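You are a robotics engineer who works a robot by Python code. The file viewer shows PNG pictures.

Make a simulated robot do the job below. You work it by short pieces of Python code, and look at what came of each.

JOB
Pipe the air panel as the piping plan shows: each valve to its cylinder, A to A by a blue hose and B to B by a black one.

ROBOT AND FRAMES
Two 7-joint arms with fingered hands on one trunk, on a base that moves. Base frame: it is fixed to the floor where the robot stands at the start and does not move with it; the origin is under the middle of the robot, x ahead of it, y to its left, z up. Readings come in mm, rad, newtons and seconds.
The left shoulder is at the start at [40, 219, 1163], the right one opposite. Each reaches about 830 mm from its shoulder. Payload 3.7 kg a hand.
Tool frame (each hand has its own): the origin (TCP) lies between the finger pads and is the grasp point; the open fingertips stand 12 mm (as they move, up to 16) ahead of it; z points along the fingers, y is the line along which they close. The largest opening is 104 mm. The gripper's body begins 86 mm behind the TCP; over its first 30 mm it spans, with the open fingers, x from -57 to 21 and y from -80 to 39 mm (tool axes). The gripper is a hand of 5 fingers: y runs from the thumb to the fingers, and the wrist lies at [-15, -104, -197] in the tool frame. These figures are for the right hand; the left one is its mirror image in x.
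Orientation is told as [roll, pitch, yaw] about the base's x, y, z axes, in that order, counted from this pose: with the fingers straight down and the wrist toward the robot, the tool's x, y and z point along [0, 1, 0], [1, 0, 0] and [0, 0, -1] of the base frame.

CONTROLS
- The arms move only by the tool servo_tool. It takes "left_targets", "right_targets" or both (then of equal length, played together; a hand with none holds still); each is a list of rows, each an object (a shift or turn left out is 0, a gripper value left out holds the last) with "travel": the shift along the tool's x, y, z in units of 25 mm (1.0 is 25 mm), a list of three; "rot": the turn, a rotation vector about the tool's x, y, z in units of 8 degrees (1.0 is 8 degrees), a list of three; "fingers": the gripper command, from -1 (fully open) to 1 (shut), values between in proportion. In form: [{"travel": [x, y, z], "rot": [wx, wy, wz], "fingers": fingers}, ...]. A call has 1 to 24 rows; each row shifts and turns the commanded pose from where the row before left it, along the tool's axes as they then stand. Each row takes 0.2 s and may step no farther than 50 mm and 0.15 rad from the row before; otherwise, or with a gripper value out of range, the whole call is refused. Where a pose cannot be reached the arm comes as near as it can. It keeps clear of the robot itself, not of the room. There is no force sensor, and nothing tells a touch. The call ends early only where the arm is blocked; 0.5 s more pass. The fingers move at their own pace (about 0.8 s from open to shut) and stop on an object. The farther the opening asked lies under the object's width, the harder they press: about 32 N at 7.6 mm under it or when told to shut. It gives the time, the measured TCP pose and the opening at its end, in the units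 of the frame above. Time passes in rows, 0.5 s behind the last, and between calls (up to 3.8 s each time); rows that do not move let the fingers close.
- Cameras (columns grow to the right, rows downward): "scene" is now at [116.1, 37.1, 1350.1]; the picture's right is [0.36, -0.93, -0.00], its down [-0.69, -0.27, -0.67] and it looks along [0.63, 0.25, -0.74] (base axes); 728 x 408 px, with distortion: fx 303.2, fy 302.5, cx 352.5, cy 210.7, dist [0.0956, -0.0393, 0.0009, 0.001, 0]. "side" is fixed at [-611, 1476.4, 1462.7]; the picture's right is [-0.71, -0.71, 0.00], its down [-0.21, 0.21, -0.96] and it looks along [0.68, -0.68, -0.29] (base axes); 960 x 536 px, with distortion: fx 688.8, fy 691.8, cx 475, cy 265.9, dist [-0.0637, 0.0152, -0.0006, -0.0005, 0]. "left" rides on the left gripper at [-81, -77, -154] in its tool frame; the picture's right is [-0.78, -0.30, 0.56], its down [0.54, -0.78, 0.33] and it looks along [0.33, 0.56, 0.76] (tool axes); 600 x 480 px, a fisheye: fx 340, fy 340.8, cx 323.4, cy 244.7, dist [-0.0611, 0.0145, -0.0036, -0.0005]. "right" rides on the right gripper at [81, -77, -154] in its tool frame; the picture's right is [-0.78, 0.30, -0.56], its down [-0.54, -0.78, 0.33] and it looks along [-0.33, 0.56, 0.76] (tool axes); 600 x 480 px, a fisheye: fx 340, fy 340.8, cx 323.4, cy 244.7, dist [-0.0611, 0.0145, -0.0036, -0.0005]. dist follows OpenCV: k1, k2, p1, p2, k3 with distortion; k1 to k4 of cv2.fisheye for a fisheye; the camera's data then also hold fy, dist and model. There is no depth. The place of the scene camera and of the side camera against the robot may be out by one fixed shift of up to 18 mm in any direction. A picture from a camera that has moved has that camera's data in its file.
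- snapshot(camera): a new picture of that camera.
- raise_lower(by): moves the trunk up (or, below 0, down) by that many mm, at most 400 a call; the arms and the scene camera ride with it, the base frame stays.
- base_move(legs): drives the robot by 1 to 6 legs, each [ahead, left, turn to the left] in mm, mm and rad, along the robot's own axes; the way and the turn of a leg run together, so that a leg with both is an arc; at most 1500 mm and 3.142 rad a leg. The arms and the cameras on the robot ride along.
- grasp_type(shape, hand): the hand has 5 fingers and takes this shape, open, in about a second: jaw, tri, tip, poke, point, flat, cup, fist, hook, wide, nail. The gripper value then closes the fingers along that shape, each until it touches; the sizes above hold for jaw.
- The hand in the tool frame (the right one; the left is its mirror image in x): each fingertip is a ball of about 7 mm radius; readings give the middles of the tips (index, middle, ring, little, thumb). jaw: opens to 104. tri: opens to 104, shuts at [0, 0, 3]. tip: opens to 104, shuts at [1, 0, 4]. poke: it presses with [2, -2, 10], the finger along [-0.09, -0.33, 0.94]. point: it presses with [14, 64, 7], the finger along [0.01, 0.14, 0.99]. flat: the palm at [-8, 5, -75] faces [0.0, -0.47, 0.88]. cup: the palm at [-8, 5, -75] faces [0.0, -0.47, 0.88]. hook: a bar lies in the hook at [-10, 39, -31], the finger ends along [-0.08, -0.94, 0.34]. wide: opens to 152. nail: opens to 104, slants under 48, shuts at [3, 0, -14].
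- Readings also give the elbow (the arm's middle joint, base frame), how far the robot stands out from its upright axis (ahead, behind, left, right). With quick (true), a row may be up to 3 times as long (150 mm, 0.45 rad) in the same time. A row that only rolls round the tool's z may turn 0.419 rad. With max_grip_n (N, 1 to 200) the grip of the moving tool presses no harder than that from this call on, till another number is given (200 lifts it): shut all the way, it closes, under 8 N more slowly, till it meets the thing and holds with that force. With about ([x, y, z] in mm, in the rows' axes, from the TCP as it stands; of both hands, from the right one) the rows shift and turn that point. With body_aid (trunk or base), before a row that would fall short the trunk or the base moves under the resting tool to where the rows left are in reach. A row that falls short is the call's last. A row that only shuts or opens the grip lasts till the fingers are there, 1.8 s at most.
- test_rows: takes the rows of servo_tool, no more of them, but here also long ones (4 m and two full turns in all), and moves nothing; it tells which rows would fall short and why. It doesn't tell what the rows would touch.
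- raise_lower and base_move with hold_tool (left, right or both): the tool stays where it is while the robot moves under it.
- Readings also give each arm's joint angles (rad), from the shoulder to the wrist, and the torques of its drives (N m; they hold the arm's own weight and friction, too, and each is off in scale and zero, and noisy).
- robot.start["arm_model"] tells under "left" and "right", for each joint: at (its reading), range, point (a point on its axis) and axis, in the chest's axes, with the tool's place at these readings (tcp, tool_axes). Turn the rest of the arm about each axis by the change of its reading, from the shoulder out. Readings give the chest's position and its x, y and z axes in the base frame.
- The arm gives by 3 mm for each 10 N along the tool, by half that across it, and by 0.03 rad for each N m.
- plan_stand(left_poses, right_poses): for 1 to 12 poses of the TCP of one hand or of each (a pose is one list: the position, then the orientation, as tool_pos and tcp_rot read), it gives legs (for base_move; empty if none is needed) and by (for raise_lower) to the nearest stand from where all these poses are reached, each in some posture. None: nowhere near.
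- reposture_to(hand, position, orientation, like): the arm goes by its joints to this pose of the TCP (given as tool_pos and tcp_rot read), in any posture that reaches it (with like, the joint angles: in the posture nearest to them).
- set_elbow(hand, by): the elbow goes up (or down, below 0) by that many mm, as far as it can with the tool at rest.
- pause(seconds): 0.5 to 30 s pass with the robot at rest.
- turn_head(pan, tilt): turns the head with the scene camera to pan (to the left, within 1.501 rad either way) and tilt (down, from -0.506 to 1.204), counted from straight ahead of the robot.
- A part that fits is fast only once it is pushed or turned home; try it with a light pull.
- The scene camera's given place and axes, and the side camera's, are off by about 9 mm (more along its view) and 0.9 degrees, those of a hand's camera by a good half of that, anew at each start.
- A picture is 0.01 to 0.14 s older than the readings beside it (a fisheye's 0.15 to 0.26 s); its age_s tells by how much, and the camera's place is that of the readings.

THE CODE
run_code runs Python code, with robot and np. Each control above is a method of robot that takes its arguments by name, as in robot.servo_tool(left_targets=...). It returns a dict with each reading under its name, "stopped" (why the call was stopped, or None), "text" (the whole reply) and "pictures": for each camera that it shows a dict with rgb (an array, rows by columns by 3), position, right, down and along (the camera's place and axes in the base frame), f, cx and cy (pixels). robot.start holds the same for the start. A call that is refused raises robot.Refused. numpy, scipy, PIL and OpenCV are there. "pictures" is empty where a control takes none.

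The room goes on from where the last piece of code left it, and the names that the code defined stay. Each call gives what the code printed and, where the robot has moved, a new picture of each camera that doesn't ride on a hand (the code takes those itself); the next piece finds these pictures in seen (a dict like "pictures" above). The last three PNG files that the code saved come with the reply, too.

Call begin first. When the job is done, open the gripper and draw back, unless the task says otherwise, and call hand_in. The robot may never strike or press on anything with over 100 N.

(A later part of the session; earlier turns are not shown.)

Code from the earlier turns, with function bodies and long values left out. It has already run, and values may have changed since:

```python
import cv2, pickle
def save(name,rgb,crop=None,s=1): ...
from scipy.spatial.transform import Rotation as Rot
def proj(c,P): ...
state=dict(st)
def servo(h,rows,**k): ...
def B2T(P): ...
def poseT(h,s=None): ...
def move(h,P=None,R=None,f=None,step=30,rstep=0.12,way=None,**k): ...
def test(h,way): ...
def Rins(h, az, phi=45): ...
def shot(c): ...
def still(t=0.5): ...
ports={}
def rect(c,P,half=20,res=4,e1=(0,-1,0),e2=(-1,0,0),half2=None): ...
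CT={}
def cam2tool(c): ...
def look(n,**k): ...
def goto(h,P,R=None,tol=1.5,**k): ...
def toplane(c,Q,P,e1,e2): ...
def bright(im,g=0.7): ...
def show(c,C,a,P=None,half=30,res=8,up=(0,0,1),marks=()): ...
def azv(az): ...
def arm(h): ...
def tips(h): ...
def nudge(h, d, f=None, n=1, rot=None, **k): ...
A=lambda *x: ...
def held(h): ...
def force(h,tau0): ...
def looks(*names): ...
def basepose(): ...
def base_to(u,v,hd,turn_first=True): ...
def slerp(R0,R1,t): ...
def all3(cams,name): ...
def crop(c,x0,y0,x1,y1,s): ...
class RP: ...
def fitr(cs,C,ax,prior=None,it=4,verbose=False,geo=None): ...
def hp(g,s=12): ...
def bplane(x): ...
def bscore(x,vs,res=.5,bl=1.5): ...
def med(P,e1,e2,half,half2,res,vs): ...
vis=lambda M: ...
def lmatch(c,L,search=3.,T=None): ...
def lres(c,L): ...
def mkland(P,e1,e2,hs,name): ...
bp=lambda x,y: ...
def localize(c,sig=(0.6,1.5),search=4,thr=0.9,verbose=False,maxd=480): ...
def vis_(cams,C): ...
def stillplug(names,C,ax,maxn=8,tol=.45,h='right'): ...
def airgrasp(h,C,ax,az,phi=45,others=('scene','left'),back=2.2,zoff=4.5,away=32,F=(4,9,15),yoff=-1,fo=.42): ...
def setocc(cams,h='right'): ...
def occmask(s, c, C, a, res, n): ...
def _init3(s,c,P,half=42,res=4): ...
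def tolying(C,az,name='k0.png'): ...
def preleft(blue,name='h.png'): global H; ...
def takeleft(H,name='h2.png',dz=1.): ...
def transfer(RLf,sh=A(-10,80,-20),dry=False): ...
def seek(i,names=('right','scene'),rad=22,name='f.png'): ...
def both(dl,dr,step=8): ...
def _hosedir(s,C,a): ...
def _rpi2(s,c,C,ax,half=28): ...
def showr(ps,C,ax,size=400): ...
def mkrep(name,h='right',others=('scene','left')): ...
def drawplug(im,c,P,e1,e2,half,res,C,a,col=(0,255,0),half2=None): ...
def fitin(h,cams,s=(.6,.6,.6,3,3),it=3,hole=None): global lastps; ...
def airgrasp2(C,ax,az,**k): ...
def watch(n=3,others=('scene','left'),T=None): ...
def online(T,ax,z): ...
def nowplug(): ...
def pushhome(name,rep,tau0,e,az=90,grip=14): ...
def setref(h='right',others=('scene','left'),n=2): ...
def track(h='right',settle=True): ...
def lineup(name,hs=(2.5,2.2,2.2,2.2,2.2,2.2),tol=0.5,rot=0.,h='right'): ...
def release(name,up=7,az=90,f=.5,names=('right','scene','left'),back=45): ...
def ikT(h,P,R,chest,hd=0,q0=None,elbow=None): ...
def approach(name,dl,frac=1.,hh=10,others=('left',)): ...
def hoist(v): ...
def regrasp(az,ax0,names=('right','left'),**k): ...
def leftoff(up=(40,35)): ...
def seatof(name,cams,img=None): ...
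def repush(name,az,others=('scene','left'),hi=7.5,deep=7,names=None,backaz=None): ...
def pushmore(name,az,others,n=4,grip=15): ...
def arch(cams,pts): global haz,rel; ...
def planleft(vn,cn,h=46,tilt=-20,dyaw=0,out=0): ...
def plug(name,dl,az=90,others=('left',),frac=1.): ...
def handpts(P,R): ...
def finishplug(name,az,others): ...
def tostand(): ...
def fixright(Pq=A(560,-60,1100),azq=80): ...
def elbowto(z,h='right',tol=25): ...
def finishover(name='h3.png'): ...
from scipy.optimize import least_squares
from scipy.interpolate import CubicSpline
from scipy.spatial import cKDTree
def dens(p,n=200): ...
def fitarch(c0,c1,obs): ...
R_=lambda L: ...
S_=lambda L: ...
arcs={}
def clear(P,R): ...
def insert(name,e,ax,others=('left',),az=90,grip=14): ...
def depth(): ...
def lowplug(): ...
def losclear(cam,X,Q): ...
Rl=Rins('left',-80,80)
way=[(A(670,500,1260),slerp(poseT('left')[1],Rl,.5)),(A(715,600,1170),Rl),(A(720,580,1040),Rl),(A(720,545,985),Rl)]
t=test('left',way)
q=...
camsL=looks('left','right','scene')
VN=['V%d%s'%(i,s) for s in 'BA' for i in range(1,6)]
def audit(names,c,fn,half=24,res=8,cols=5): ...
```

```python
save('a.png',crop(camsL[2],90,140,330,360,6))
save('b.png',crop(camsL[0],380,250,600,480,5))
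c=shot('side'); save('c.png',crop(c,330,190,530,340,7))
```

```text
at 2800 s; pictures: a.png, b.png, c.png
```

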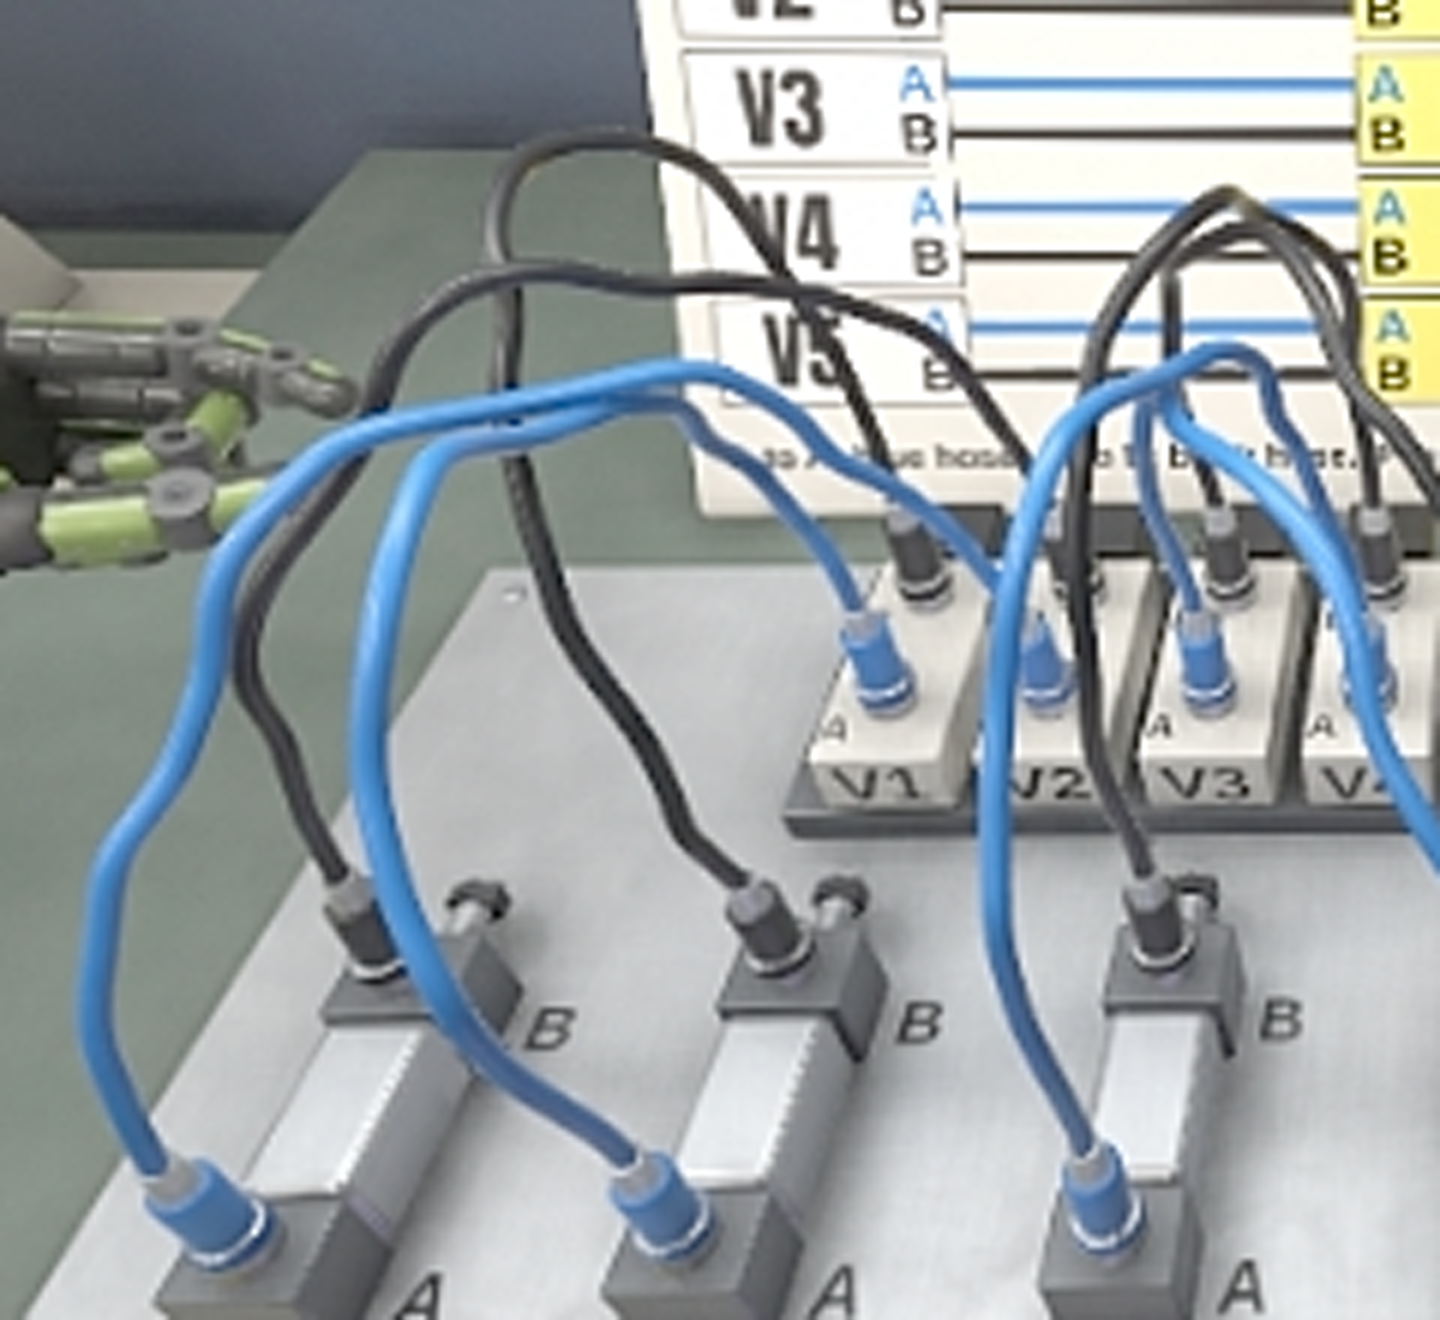

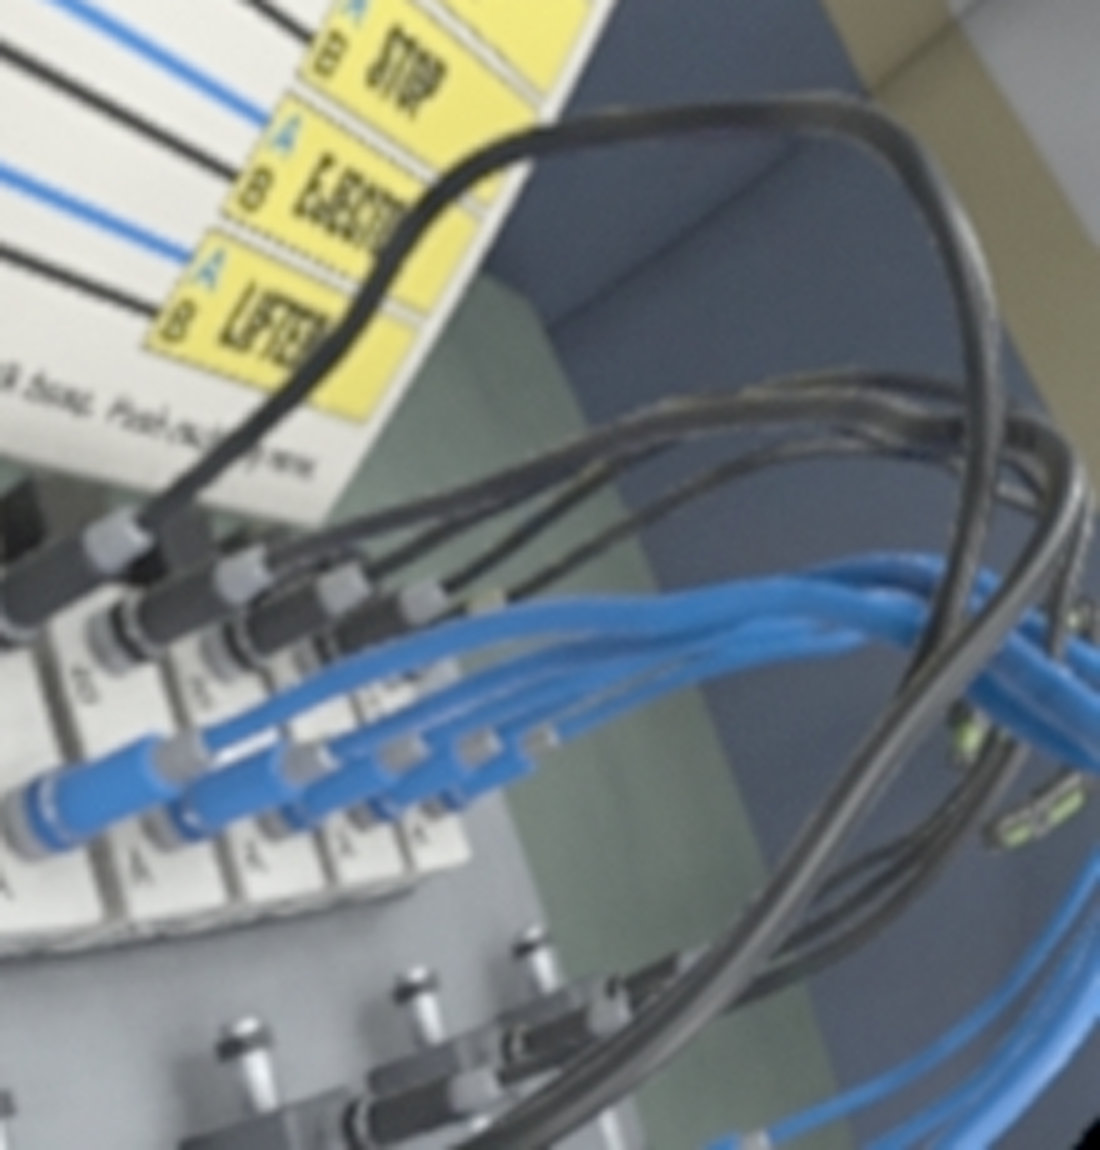

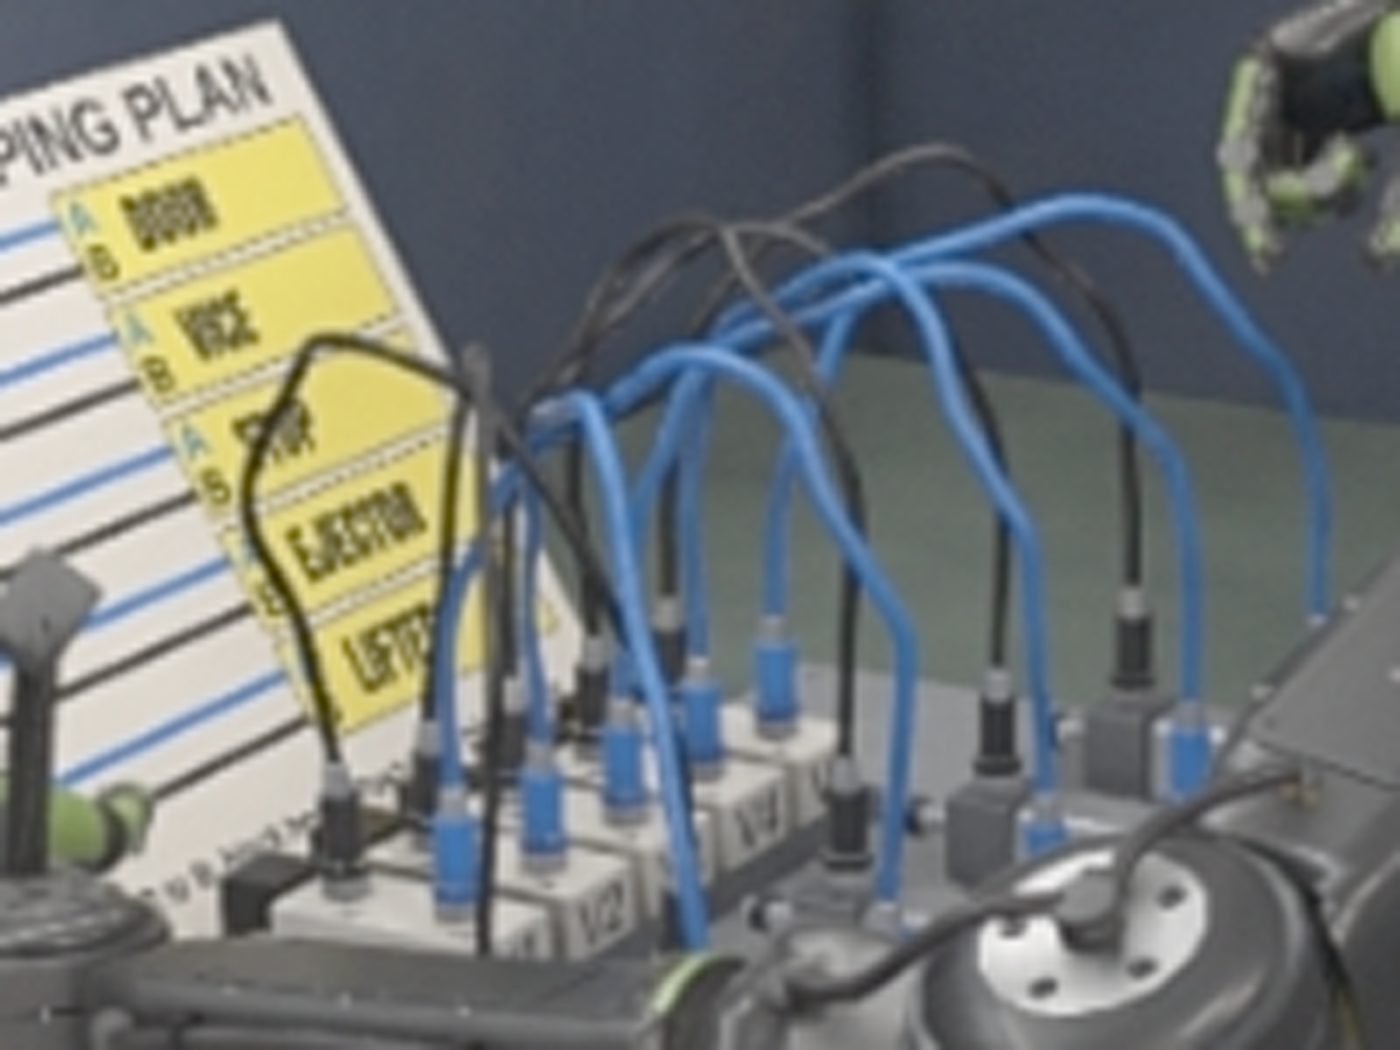

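```python
S=lambda pts:[(90+(x+.5)/6-.5,140+(y+.5)/6-.5) for x,y in pts]; Lc=lambda pts:[(380+(x+.5)/5-.5,250+(y+.5)/5-.5) for x,y in pts]
def fitarch2(c0,c1,obs):
    a=ports[c0]+A(0,0,30); b=ports[c1]+A(0,0,30); t=np.linspace(0,1,11)[1:-1]
    X0=np.array([a+(b-a)*(1-np.cos(np.pi*x))/2+A(0,20,160)*np.sin(np.pi*x) for x in t]); T_=[(c,cKDTree(dens(p,600)),dens(p,40)) for c,p in obs]
    def cur(x): return CubicSpline(np.arange(11),np.vstack([a,x.reshape(-1,3),b]))(np.linspace(0,10,80))
    def res(x):
        Q=cur(x); r=[]
        for c,tr,pp in T_:
            u=proj(c,Q); ins=(u[:,1]<470); r+=[tr.query(u)[0]*ins*.5,cKDTree(dens(u,600)).query(pp)[0]]
        K=np.vstack([a,x.reshape(-1,3),b]); d=np.linalg.norm(np.diff(K,axis=0),axis=1); r+=[.15*(d-d.mean()),.04*np.diff(K,2,axis=0).ravel(),.01*(x-X0.ravel())]
        return np.concatenate(r)
    s=least_squares(res,X0.ravel(),max_nfev=80); Q=cur(s.x); print(c0,c1,'rms',np.sqrt(np.mean(s.fun**2)).round(2),'len',np.linalg.norm(np.diff(Q,axis=0),axis=1).sum().round()); print(np.round(Q[::7]).astype(int).tolist()); return Q
arcs['V1B']=fitarch2('V1B','DOORB',[(camsL[2],S([(897,505),(860,400),(790,280),(720,180),(660,145),(590,135),(520,165),(497,230),(507,340),(515,480),(550,610),(630,730),(680,830),(742,882)])),
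 (camsL[0],Lc([(145,522),(250,425),(350,320),(420,215),(510,145),(680,115),(820,105),(890,135),(960,240),(985,380),(970,550),(920,680),(830,850),(730,1000),(620,1100),(560,1150)]))])
arcs['V2B']=fitarch2('V2B','VICEB',[(camsL[2],S([(1050,505),(990,405),(930,330),(800,290),(660,285),(540,268),(450,295),(385,370),(340,470),(260,590),(243,670),(290,770),(338,880)])),
 (camsL[0],Lc([(268,565),(400,520),(520,480),(660,420),(830,395),(950,415),(1040,430),(1068,480),(1030,580),(920,700),(830,830),(730,970),(620,1060),(480,1150)]))])
ch=basepose()[0]
for azq,phi in ((-130,45),(-150,45),(-130,60),(-145,60),(-110,70)):
    R=Rins('left',azq,phi); G=ports['V1B']+A(0,0,16); cam=G+R@A(-81,-77,-154)
    print(azq,phi,cam,[np.linalg.norm(arcs[k]-cam,axis=1).min().round() for k in ('V1B','V2B')],*ikT('left',G,R,ch),'back',G+R@A(40,39,-100),G+R@A(58,50,-60))
```

```text
V1B DOORB rms 0.45 len 412.0
[[735, 387, 941], [746, 395, 995], [752, 406, 1031], [743, 406, 1060], [722, 414, 1087], [693, 424, 1098], [665, 421, 1089], [644, 416, 1072], [627, 416, 1050], [610, 407, 1025], [595, 394, 985], [597, 390, 943]]
V2B VICEB rms 0.54 len 451.0
[[735, 337, 941], [723, 343, 988], [712, 349, 1033], [698, 376, 1057], [673, 403, 1083], [667, 426, 1085], [668, 431, 1083], [646, 425, 1094], [630, 453, 1060], [612, 477, 1028], [611, 492, 984], [610, 497, 941]]
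-130 45 [ 709.09  476.28 1093.42] [np.float64(54.0), np.float64(58.0)] [ 1.04  0.62 -0.77  0.91  1.9  -1.44 -0.36] 0.0 [ 458.34  579.59 1045.36] back [828.4  438.01 969.67] [826.83 419.02 928.66]
-150 45 [ 741.1   479.73 1093.42] [np.float64(67.0), np.float64(84.0)] [ 1.35  0.29 -1.02  0.13  1.95 -1.8  -0.9 ] 4.1 [ 524.1   483.05 1110.81] back [840.13 402.96 969.67] [832.16 385.66 928.66]
-130 60 [ 735.61  507.88 1074.39] [np.float64(94.0), np.float64(97.0)] [ 1.08  0.47 -0.65  0.53  1.94 -1.64 -0.44] 0.0 [ 482.25  541.68 1046.73] back [833.29 443.83 942.6 ] [825.24 417.12 907.02]
-145 60 [ 766.8   503.58 1074.39] [np.float64(101.0), np.float64(118.0)] [ 1.29  0.33 -1.03  0.13  2.13 -1.82 -0.73] 15.5 [ 517.36  493.81 1093.2 ] back [844.59 416.44 942.6 ] [829.9  392.72 907.02]
-110 70 [ 702.56  523.53 1056.03] [np.float64(108.0), np.float64(97.0)] [ 0.69  0.55 -0.27  1.02  1.86 -1.36 -0.05] 0.0 [410.64 568.39 969.88] back [808.36 475.06 923.86] [807.95 441.76 893.26]
at 2800 s; pictures: none, as the robot has not moved
```

```python
move('right',A(520,-170,1080),Rins('right',95,45)); 
move('left',A(705,560,1040),Rl)
base_to(208,280,0); arm('left'); arm('right')
R=Rins('left',-108,75); way=[(A(745,540,1000),R),(A(752,455,965),R)]
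t=test('left',way); print(t[:200]); w=way[-1]; print('wrist',w[0]+w[1]@A(15,-104,-197),'cam',w[0]+w[1]@A(-81,-77,-154))
if t.startswith('every'):
    move('left',*way[0],step=15); arm('left')
    if B2T(state['left_elbow'])[2]<1060: elbowto(1090,'left'); arm('left')
    move('left',*way[1],step=15); arm('left')
    camsL=looks('left','right','scene'); setocc(camsL); audit(['V1B','V2B','V1A','V2A'],camsL[0],'v.png',half=24,res=10,cols=4); all3(camsL,'a.png')
```

```text
miss right [5.9  1.92 1.9 ] 0.3
base (array([ 208.39,  280.42, 1165.3 ]), np.float64(0.09219743113828173)) [563.0, 342.0, 605.0, 574.0]
left q [ 0.28  1.17 -0.17  1.43  2.48 -0.83  0.13] elbow [ 305.54  789.36 1051.  ] tcp [ 730.74  650.58 1043.5 ] w 24.1
right q [-0.21  1.02  0.88  2.    1.89 -1.55  0.44] elbow [ 227.23 -217.54 1012.5 ] tcp [ 541.38  -80.29 1077.3 ] w 25.0
every row is in reach
left fingertips at the last pose, as now bent (base frame): [[606.0, 651.0, 964.0], [585.0, 703.0, 968.0], [581.0, 715.0, 954.0], [581.0, 725.0, 945.0], [567.0, 653.0, 963.0]]
wrist [ 713.09  671.8  1001.5 ] cam [ 718.26  600.33 1083.1 ]
left q [ 0.76  0.83 -0.48  1.1   2.24 -1.31  0.  ] elbow [ 415.14  725.11 1016.7 ] tcp [745.63 541.25 997.8 ] w 24.1
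left q [ 1.1   1.   -1.23  1.09  2.8  -1.14 -0.26] elbow [ 418.3   756.66 1088.6 ] tcp [746.   541.45 997.7 ] w 24.1
left q [ 0.87  0.85 -0.92  1.23  2.5  -0.97 -0.11] elbow [ 424.41  723.63 1033.  ] tcp [752.3 454.3 965.2] w 24.1
V1B left 11.9 [1.27]
V2B left 10.9 [0.77]
V1A left 10.3 [0.54]
V2A left 11.2 [0.75]
at 2812 s; pictures: scene, side, v.png, a.png
```

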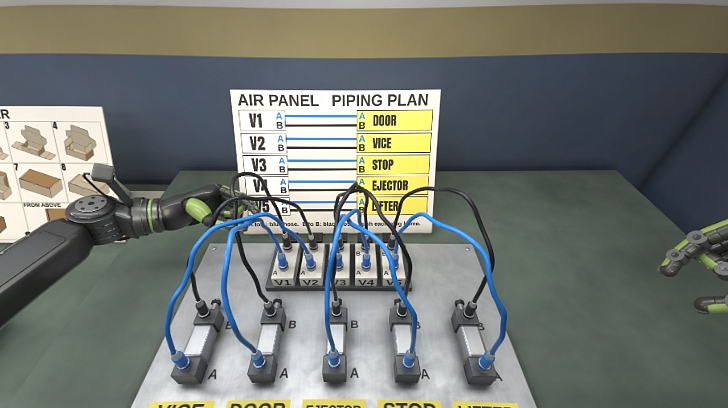

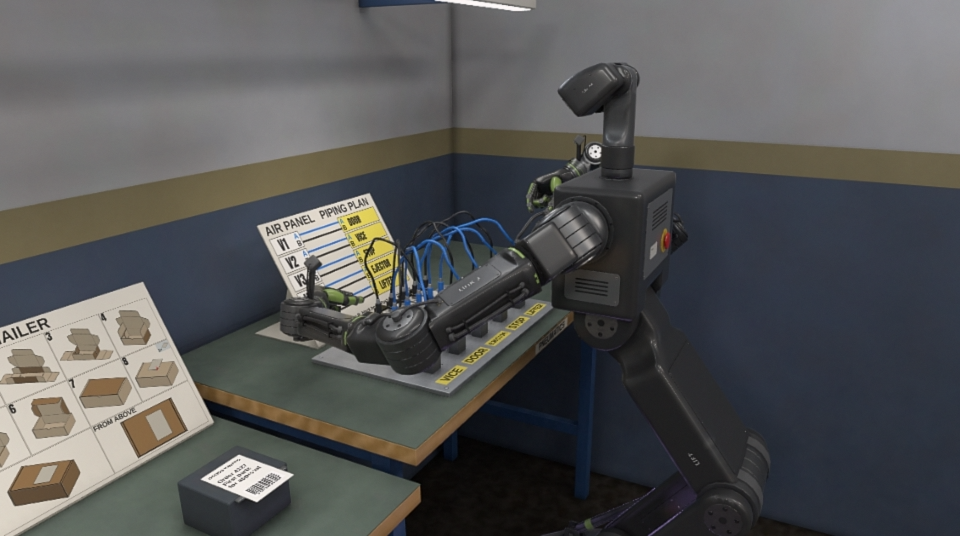

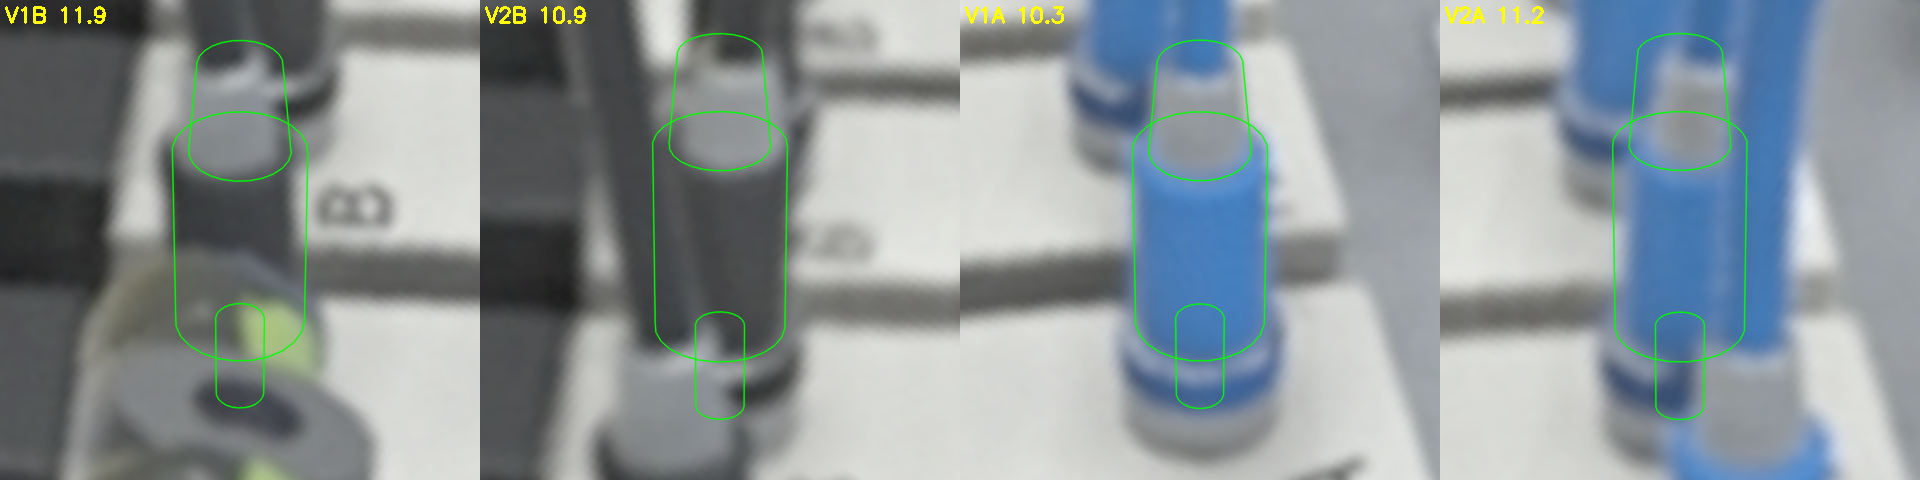

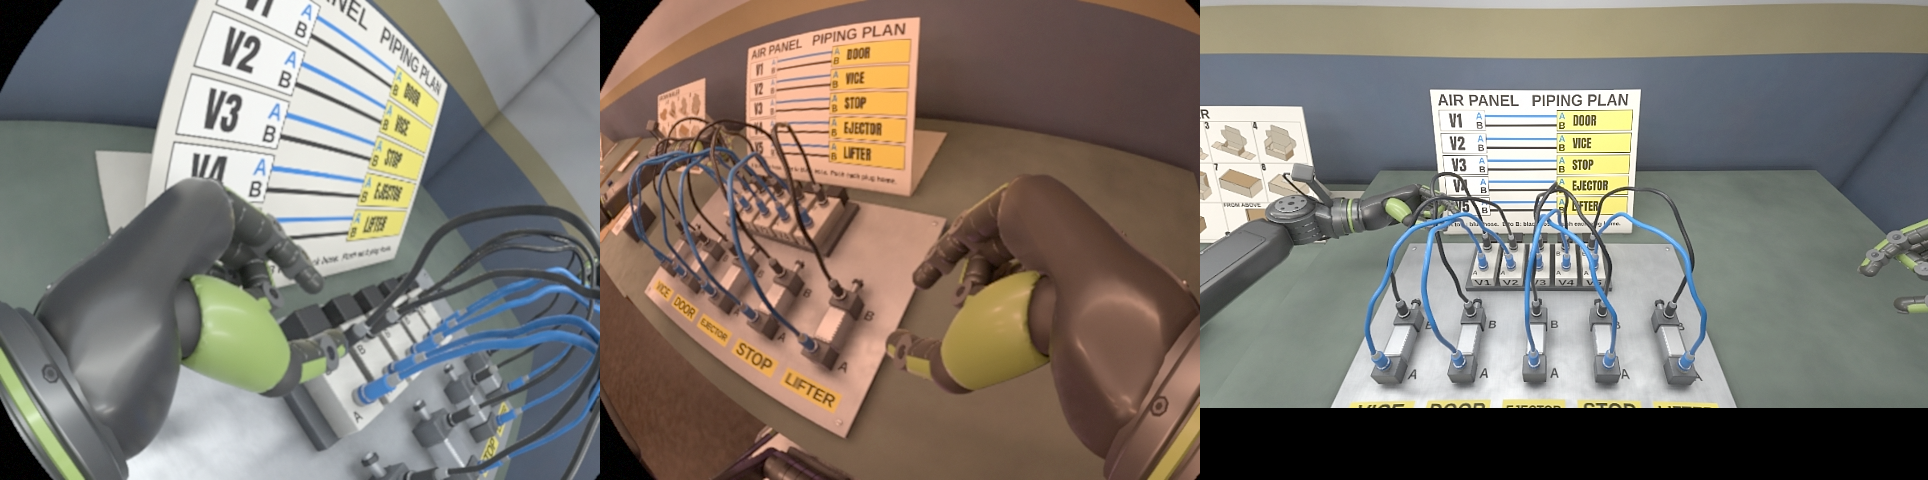

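```python
az=-125; R=Rins('left',az,45); T=ports['V1B']; Pr=T+A(0,0,45)-42*azv(az)
way=[(A(760,470,975),slerp(poseT('left')[1],R,.5)),(Pr,R)]
t=test('left',way); print(t[:100],'cam',Pr+R@A(-81,-77,-154))
move('left',*way[0],step=12,rstep=.08,f=.42); arm('left'); move('left',*way[1],step=12,rstep=.08); arm('left')
servo('right',[{'fingers':.42},{},{}],max_grip_n=4)
print(CT, state['left_shape'],state['right_shape'])
camsL=looks('left','right','scene'); ims=[]
for c in camsL[:2]:
    h=c['name']; P,Rr=cam2tool(c); Pm,Rm_=poseT(h); print(h,'cam-tool',P-Pm,np.degrees(Rot.from_matrix(Rr@Rm_.T).as_rotvec()),tips(h)[0].ravel())
    F=np.array(state[h+'_fingertips'])[[0,4]]; e1,e2=Rr@A(0,1,0),Rr@A(0,0,1); d=P-c['position']; d/=np.linalg.norm(d); e1=e1-(e1@d)*d; e1/=np.linalg.norm(e1); e2=e2-(e2@d)*d-(e2@e1)*e1; e2/=np.linalg.norm(e2)
    im=np.ascontiguousarray(bright(rect(c,P,40,10,e1,e2)))
    for f in F:
        q=(toplane(c,P+Rr@f,P,e1,e2)[0]+40)*10-.5; cv2.circle(im,(int(q[0]),int(q[1])),60,(255,0,255),1)
    ims.append(im)
save('b.png',np.hstack(ims)); all3(camsL,'a.png')
```

```text
every row is in reach
left fingertips at the last pose, as now bent (base frame): [[620.0, 615.0, 95 cam [ 725.52  508.09 1122.42]
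left q [ 1.06  0.82 -1.    1.14  2.31 -1.14 -0.14] elbow [ 452.99  720.65 1065.4 ] tcp [759.4  468.65 975.8 ] w 30.2
left q [ 1.16  0.73 -1.1   1.19  2.09 -1.13 -0.13] elbow [ 479.89  693.71 1073.4 ] tcp [759.85 421.88 956.5 ] w 30.2
{'right': (array([  75.99,  -72.2 , -147.  ]), array([[-0.77, -0.54, -0.35],
       [ 0.29, -0.78,  0.56],
       [-0.57,  0.33,  0.76]])), 'left': (array([ -79.86,  -71.91, -144.27]), array([[-0.78,  0.54,  0.33],
       [-0.3 , -0.78,  0.55],
       [ 0.55,  0.33,  0.77]]))} tip tip
left cam-tool [0.8  0.06 0.53] [ 0.06 -0.16 -0.05] [ -0.2  21.7   4.5   0.  -22.9   3.3]
right cam-tool [-0.09 -1.12 -0.33] [-0.21  0.08  0.05] [  0.5  22.2   4.6  -0.3 -23.2   3.4]
at 2817 s; pictures: scene, side, b.png, a.png
```

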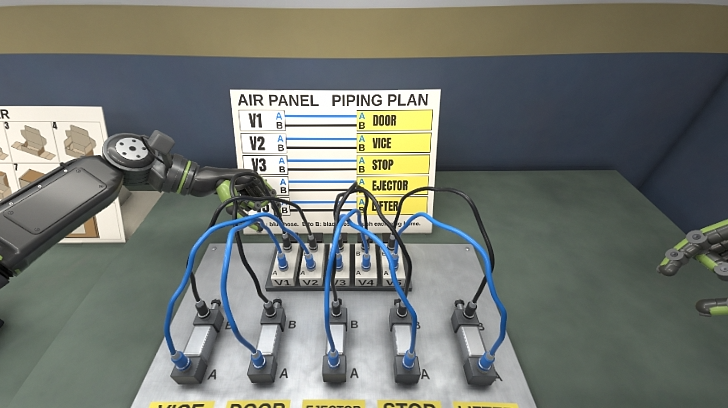

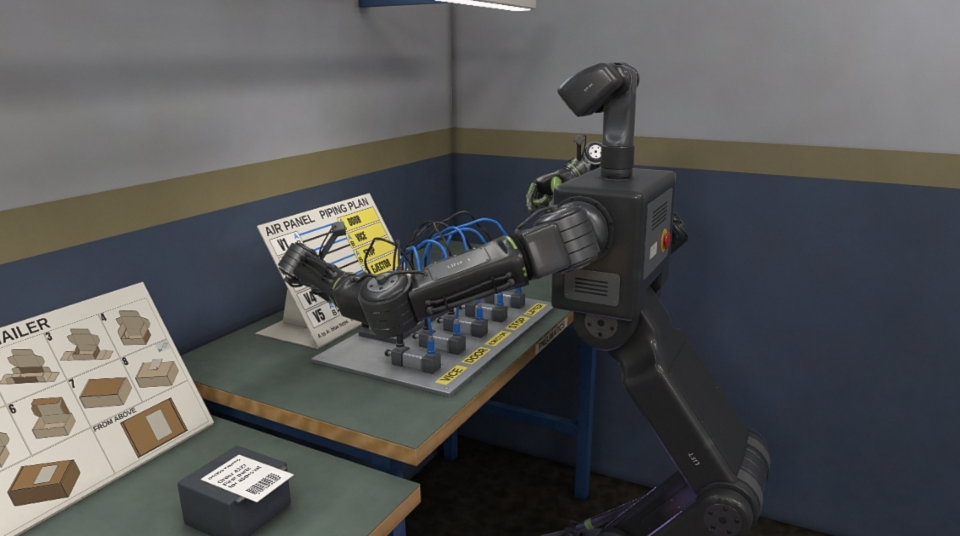

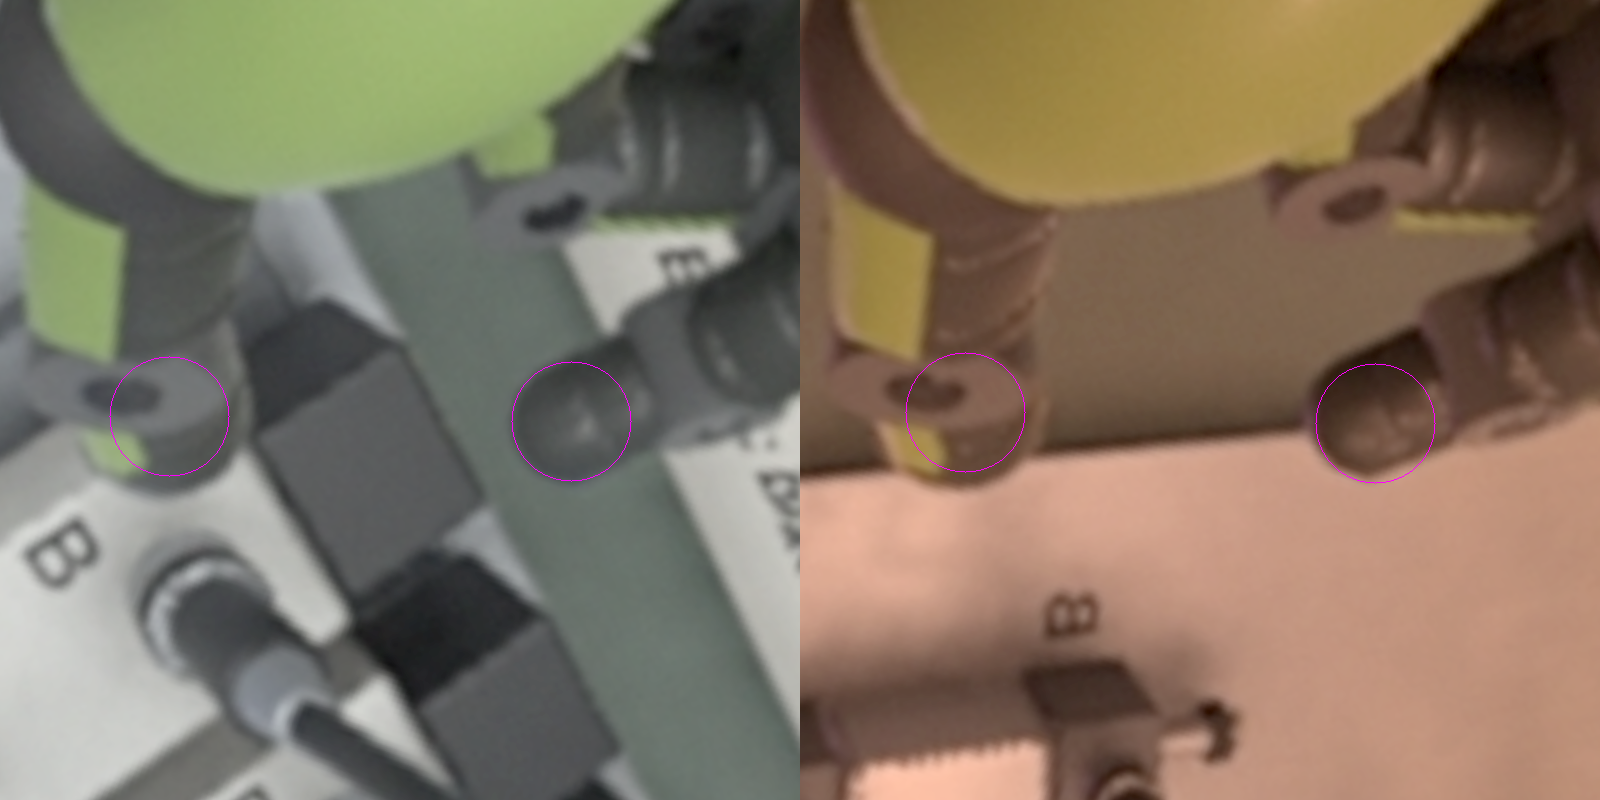

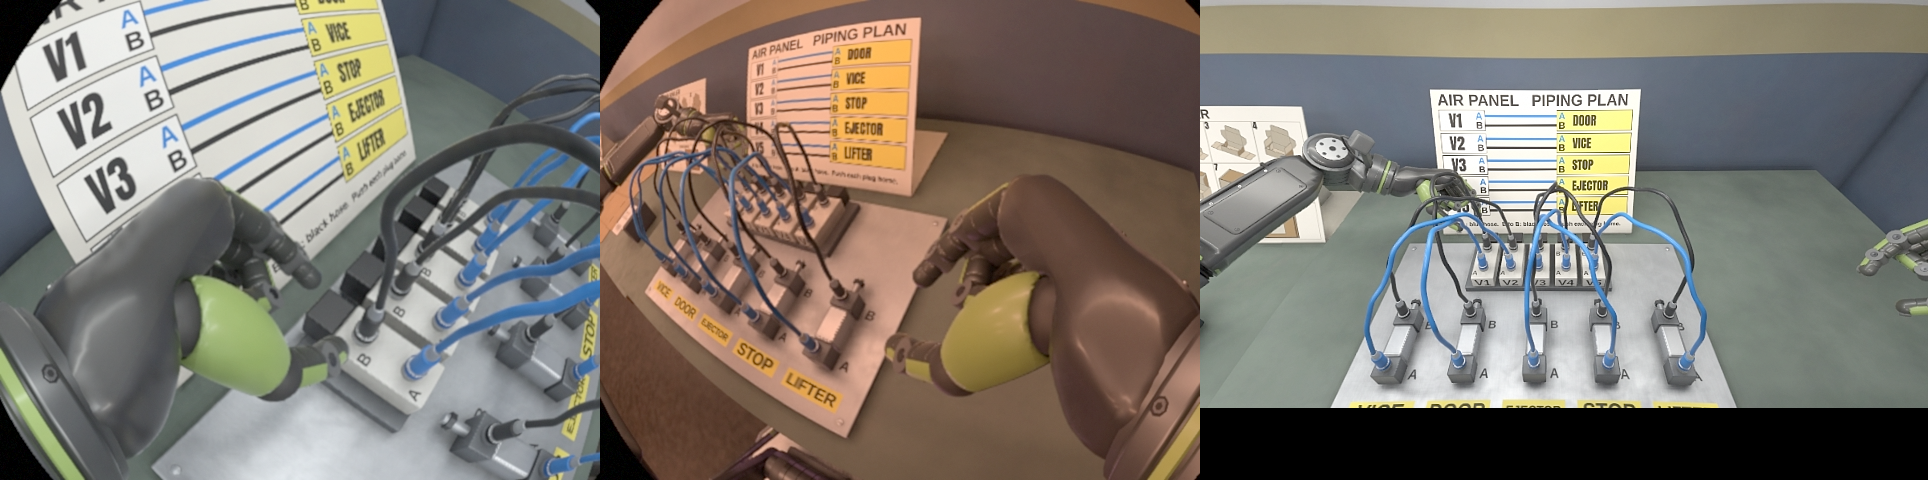

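```python
def seath(n,c):
    T=ports[n]; C,ax,f,ps=fitr([c],T+A(0,0,11),A(0,0,-1),prior=lambda Cc,a:np.r_[(Cc+10*a-T)[:2]/.05,np.degrees(a[:2])/.7]); return C,ax,f
setocc(camsL,'left'); C,ax,f=seath('V1B',camsL[0]); print('V1B',C-T,ax,f); C2,ax2,f=seath('V2B',camsL[0]); print('V2B',C2-ports['V2B'],ax2,f)
C=T+A(.3,0,11.4); off=A(0,-1,4.1); G=C+A(0,0,3)-R@off
goto('left',G-16*azv(az)+A(0,0,6),R,step=8,tol=2)
ims=[]
for i in range(4):
    c=look('left'); P,Rr=cam2tool(c); e=C+A(0,0,3)-Rr@off-P; print(e)
    if abs(e@azv(az))<.5 and np.linalg.norm(e)<1.3: break
    nudge('left',e*(.95 if i==0 else .8),n=3 if i==0 else 1)
c=look('left'); P,Rr=cam2tool(c); print('err',C+A(0,0,3)-Rr@off-P); arm('left')
save('v.png',np.hstack([show(c,C,A(0,0,-1),half=35,res=8),cv2.resize(bright(c['rgb']),(700,560))]))
```

```text
V1B [ 0.72 -0.01 10.58] [-0.05  0.   -1.  ] [0.6]
V2B [-0.69  0.43 10.47] [ 0.06 -0.05 -1.  ] [0.41]
[ -9.01 -13.32  -5.93]
[-3.95 -3.72  0.03]
[-1.76  0.65  0.56]
[1.   2.22 0.76]
err [2.28 1.24 0.62]
left q [ 1.09  0.73 -1.12  1.33  2.03 -1.02 -0.07] elbow [ 473.04  696.95 1058.  ] tcp [736.7  387.54 927.6 ] w 30.2
at 2821 s; pictures: scene, side, v.png
```

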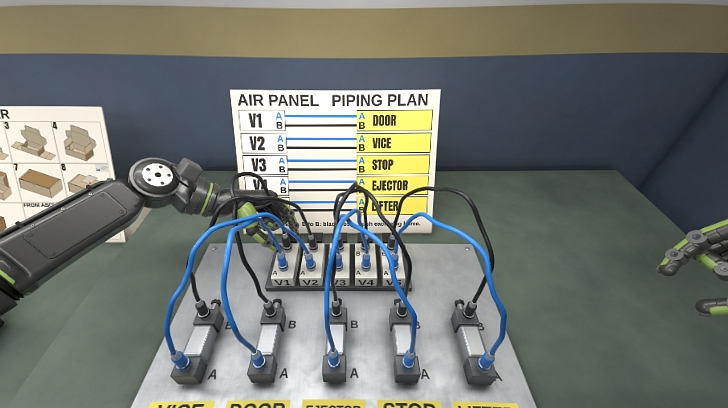

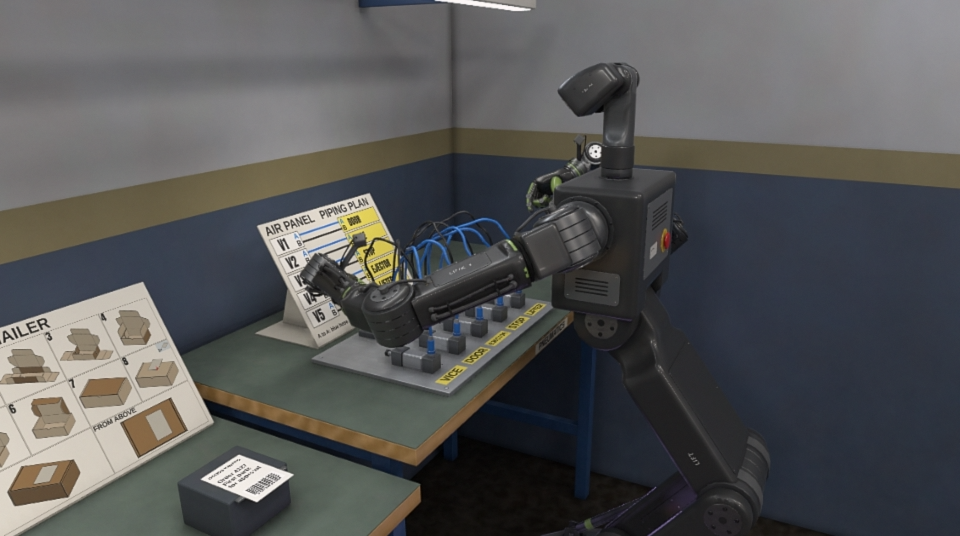

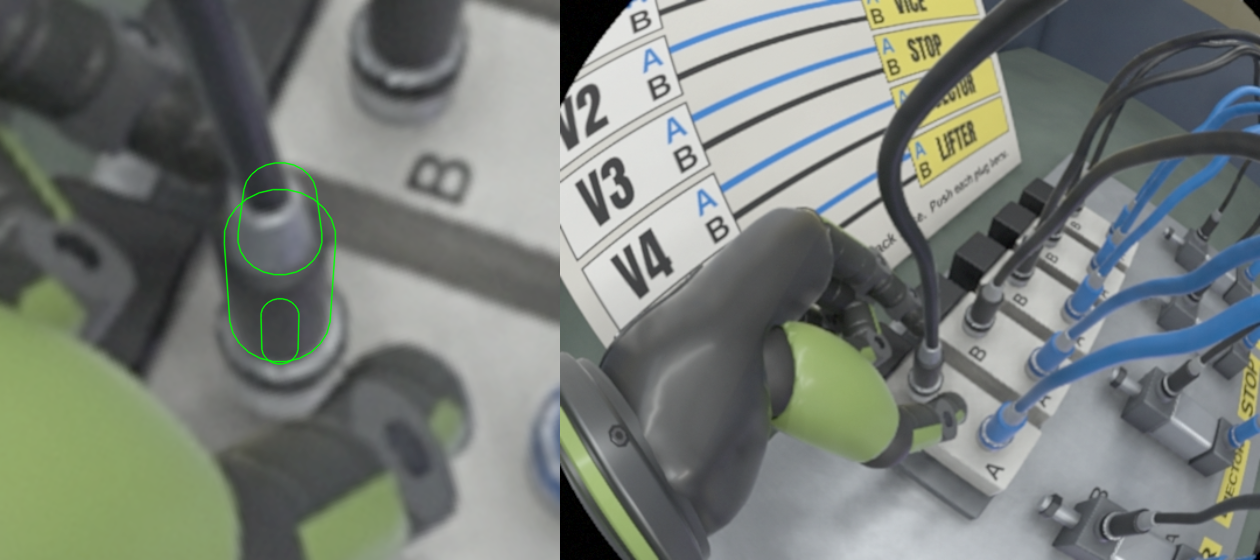

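```python
C=T+A(.6,0,11.3)
for i in range(5):
    c=look('left'); P,Rr=cam2tool(c); e=C+A(0,0,3)-Rr@off-P; print(e)
    if abs(e@azv(az))<.55 and np.linalg.norm(e)<1.4: break
    nudge('left',e*.7); still(.5)
ims=[show(c,C,A(0,0,-1),half=28,res=7)]; good=abs(e@azv(az))<.9
if good:
    tauL=np.array(state['left_joint torques'])
    for Fo in (4,8):
        servo('left',[{'fingers':1}],max_grip_n=Fo); print(Fo,tips('left')[0].ravel(),held('left'),force('left',tauL))
    cams=looks('left','right'); setocc(cams,'left'); c=cams[0]; Cn,axn,f=seath('V1B',c); print(Cn-T,axn,f,cam2tool(c)[0]-T); ims.append(show(c,C,A(0,0,-1),half=28,res=7))
save('v.png',np.hstack(ims))
```

```text
[2.58 1.24 0.52]
[-0.39 -0.01 -0.29]
4 [ -1.5  10.1   4.    0.2 -14.8   3. ] 24.9 [-0.54  0.52  0.67]
8 [ -0.9   9.8   5.4   0.2 -14.8   3. ] 24.6 [ 0.02 -1.48 -0.74]
[ 0.59  0.2  11.12] [-0.05 -0.01 -1.  ] [0.53] [ 3.59  2.05 17.63]
at 2825 s; pictures: scene, side, v.png
```

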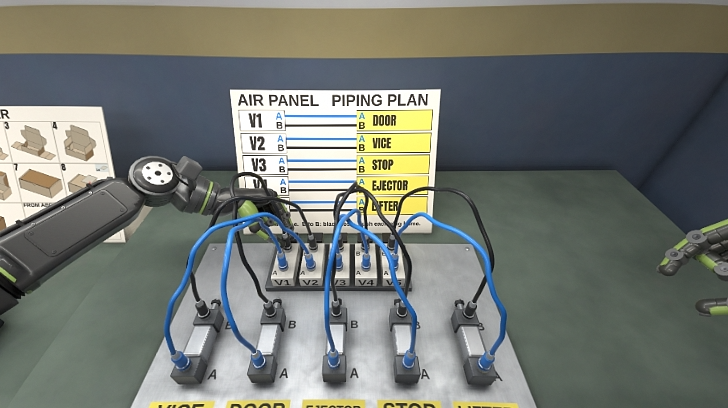

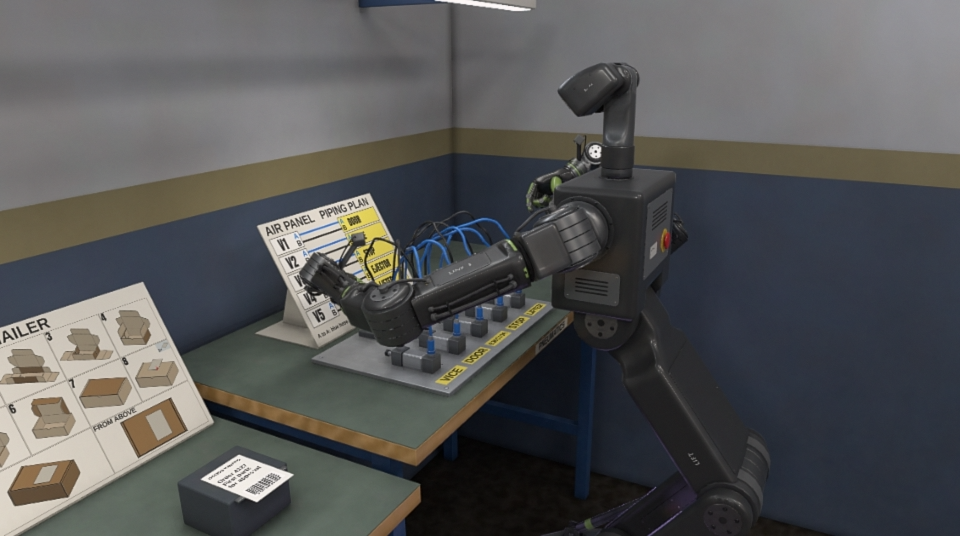

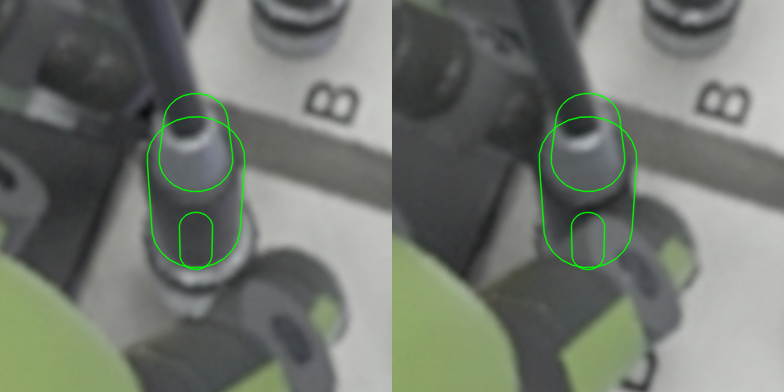

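```python
ims=[]
for i in range(4):
    o=(Cn-T)[:2]
    nudge('left',A(*np.clip(-o*1.2,-1.5,1.5),-3),n=3,max_grip_n=11 if i==0 else 15); still(.5)
    cams=looks('left','right'); setocc(cams,'left'); c=cams[0]; Cn,axn,f=seath('V1B',c); F=force('left',tauL)
    print(i,Cn-T,axn,f,'tcp',cam2tool(c)[0]-T,'F',F,tips('left')[0].ravel()); ims.append(show(c,T+A(0,0,10.3),A(0,0,-1),half=28,res=7))
    if abs(F[2])>14 or held('left')<19 or cam2tool(c)[0][2]-T[2]<11: break
save('v.png',np.hstack(ims))
```

```text
0 [ 0.23 -0.02 12.21] [-0.01  0.01 -1.  ] [0.46] tcp [ 2.82  1.46 16.42] F [-0.25 -2.1  -4.31] [ -2.9   9.7   4.8   0.  -12.7   3. ]
1 [-0.21 -0.06 11.52] [ 0.02  0.01 -1.  ] [0.51] tcp [ 2.67  2.01 15.05] F [-1.84 -1.45 -6.37] [ -3.    9.3   3.9  -0.8 -12.9   3.2]
2 [-0.21  0.04 12.86] [ 0.02 -0.   -1.  ] [0.55] tcp [ 2.96  2.09 14.43] F [-1.7  -0.82 -8.52] [ -3.    9.3   3.9  -2.2 -12.8   4.2]
3 [-0.16 -0.03 12.21] [ 0.02  0.   -1.  ] [0.52] tcp [ 3.16  2.03 13.85] F [  0.14  -2.46 -11.81] [ -3.    9.3   3.9  -2.2 -12.8   4.2]
at 2833 s; pictures: scene, side, v.png
```

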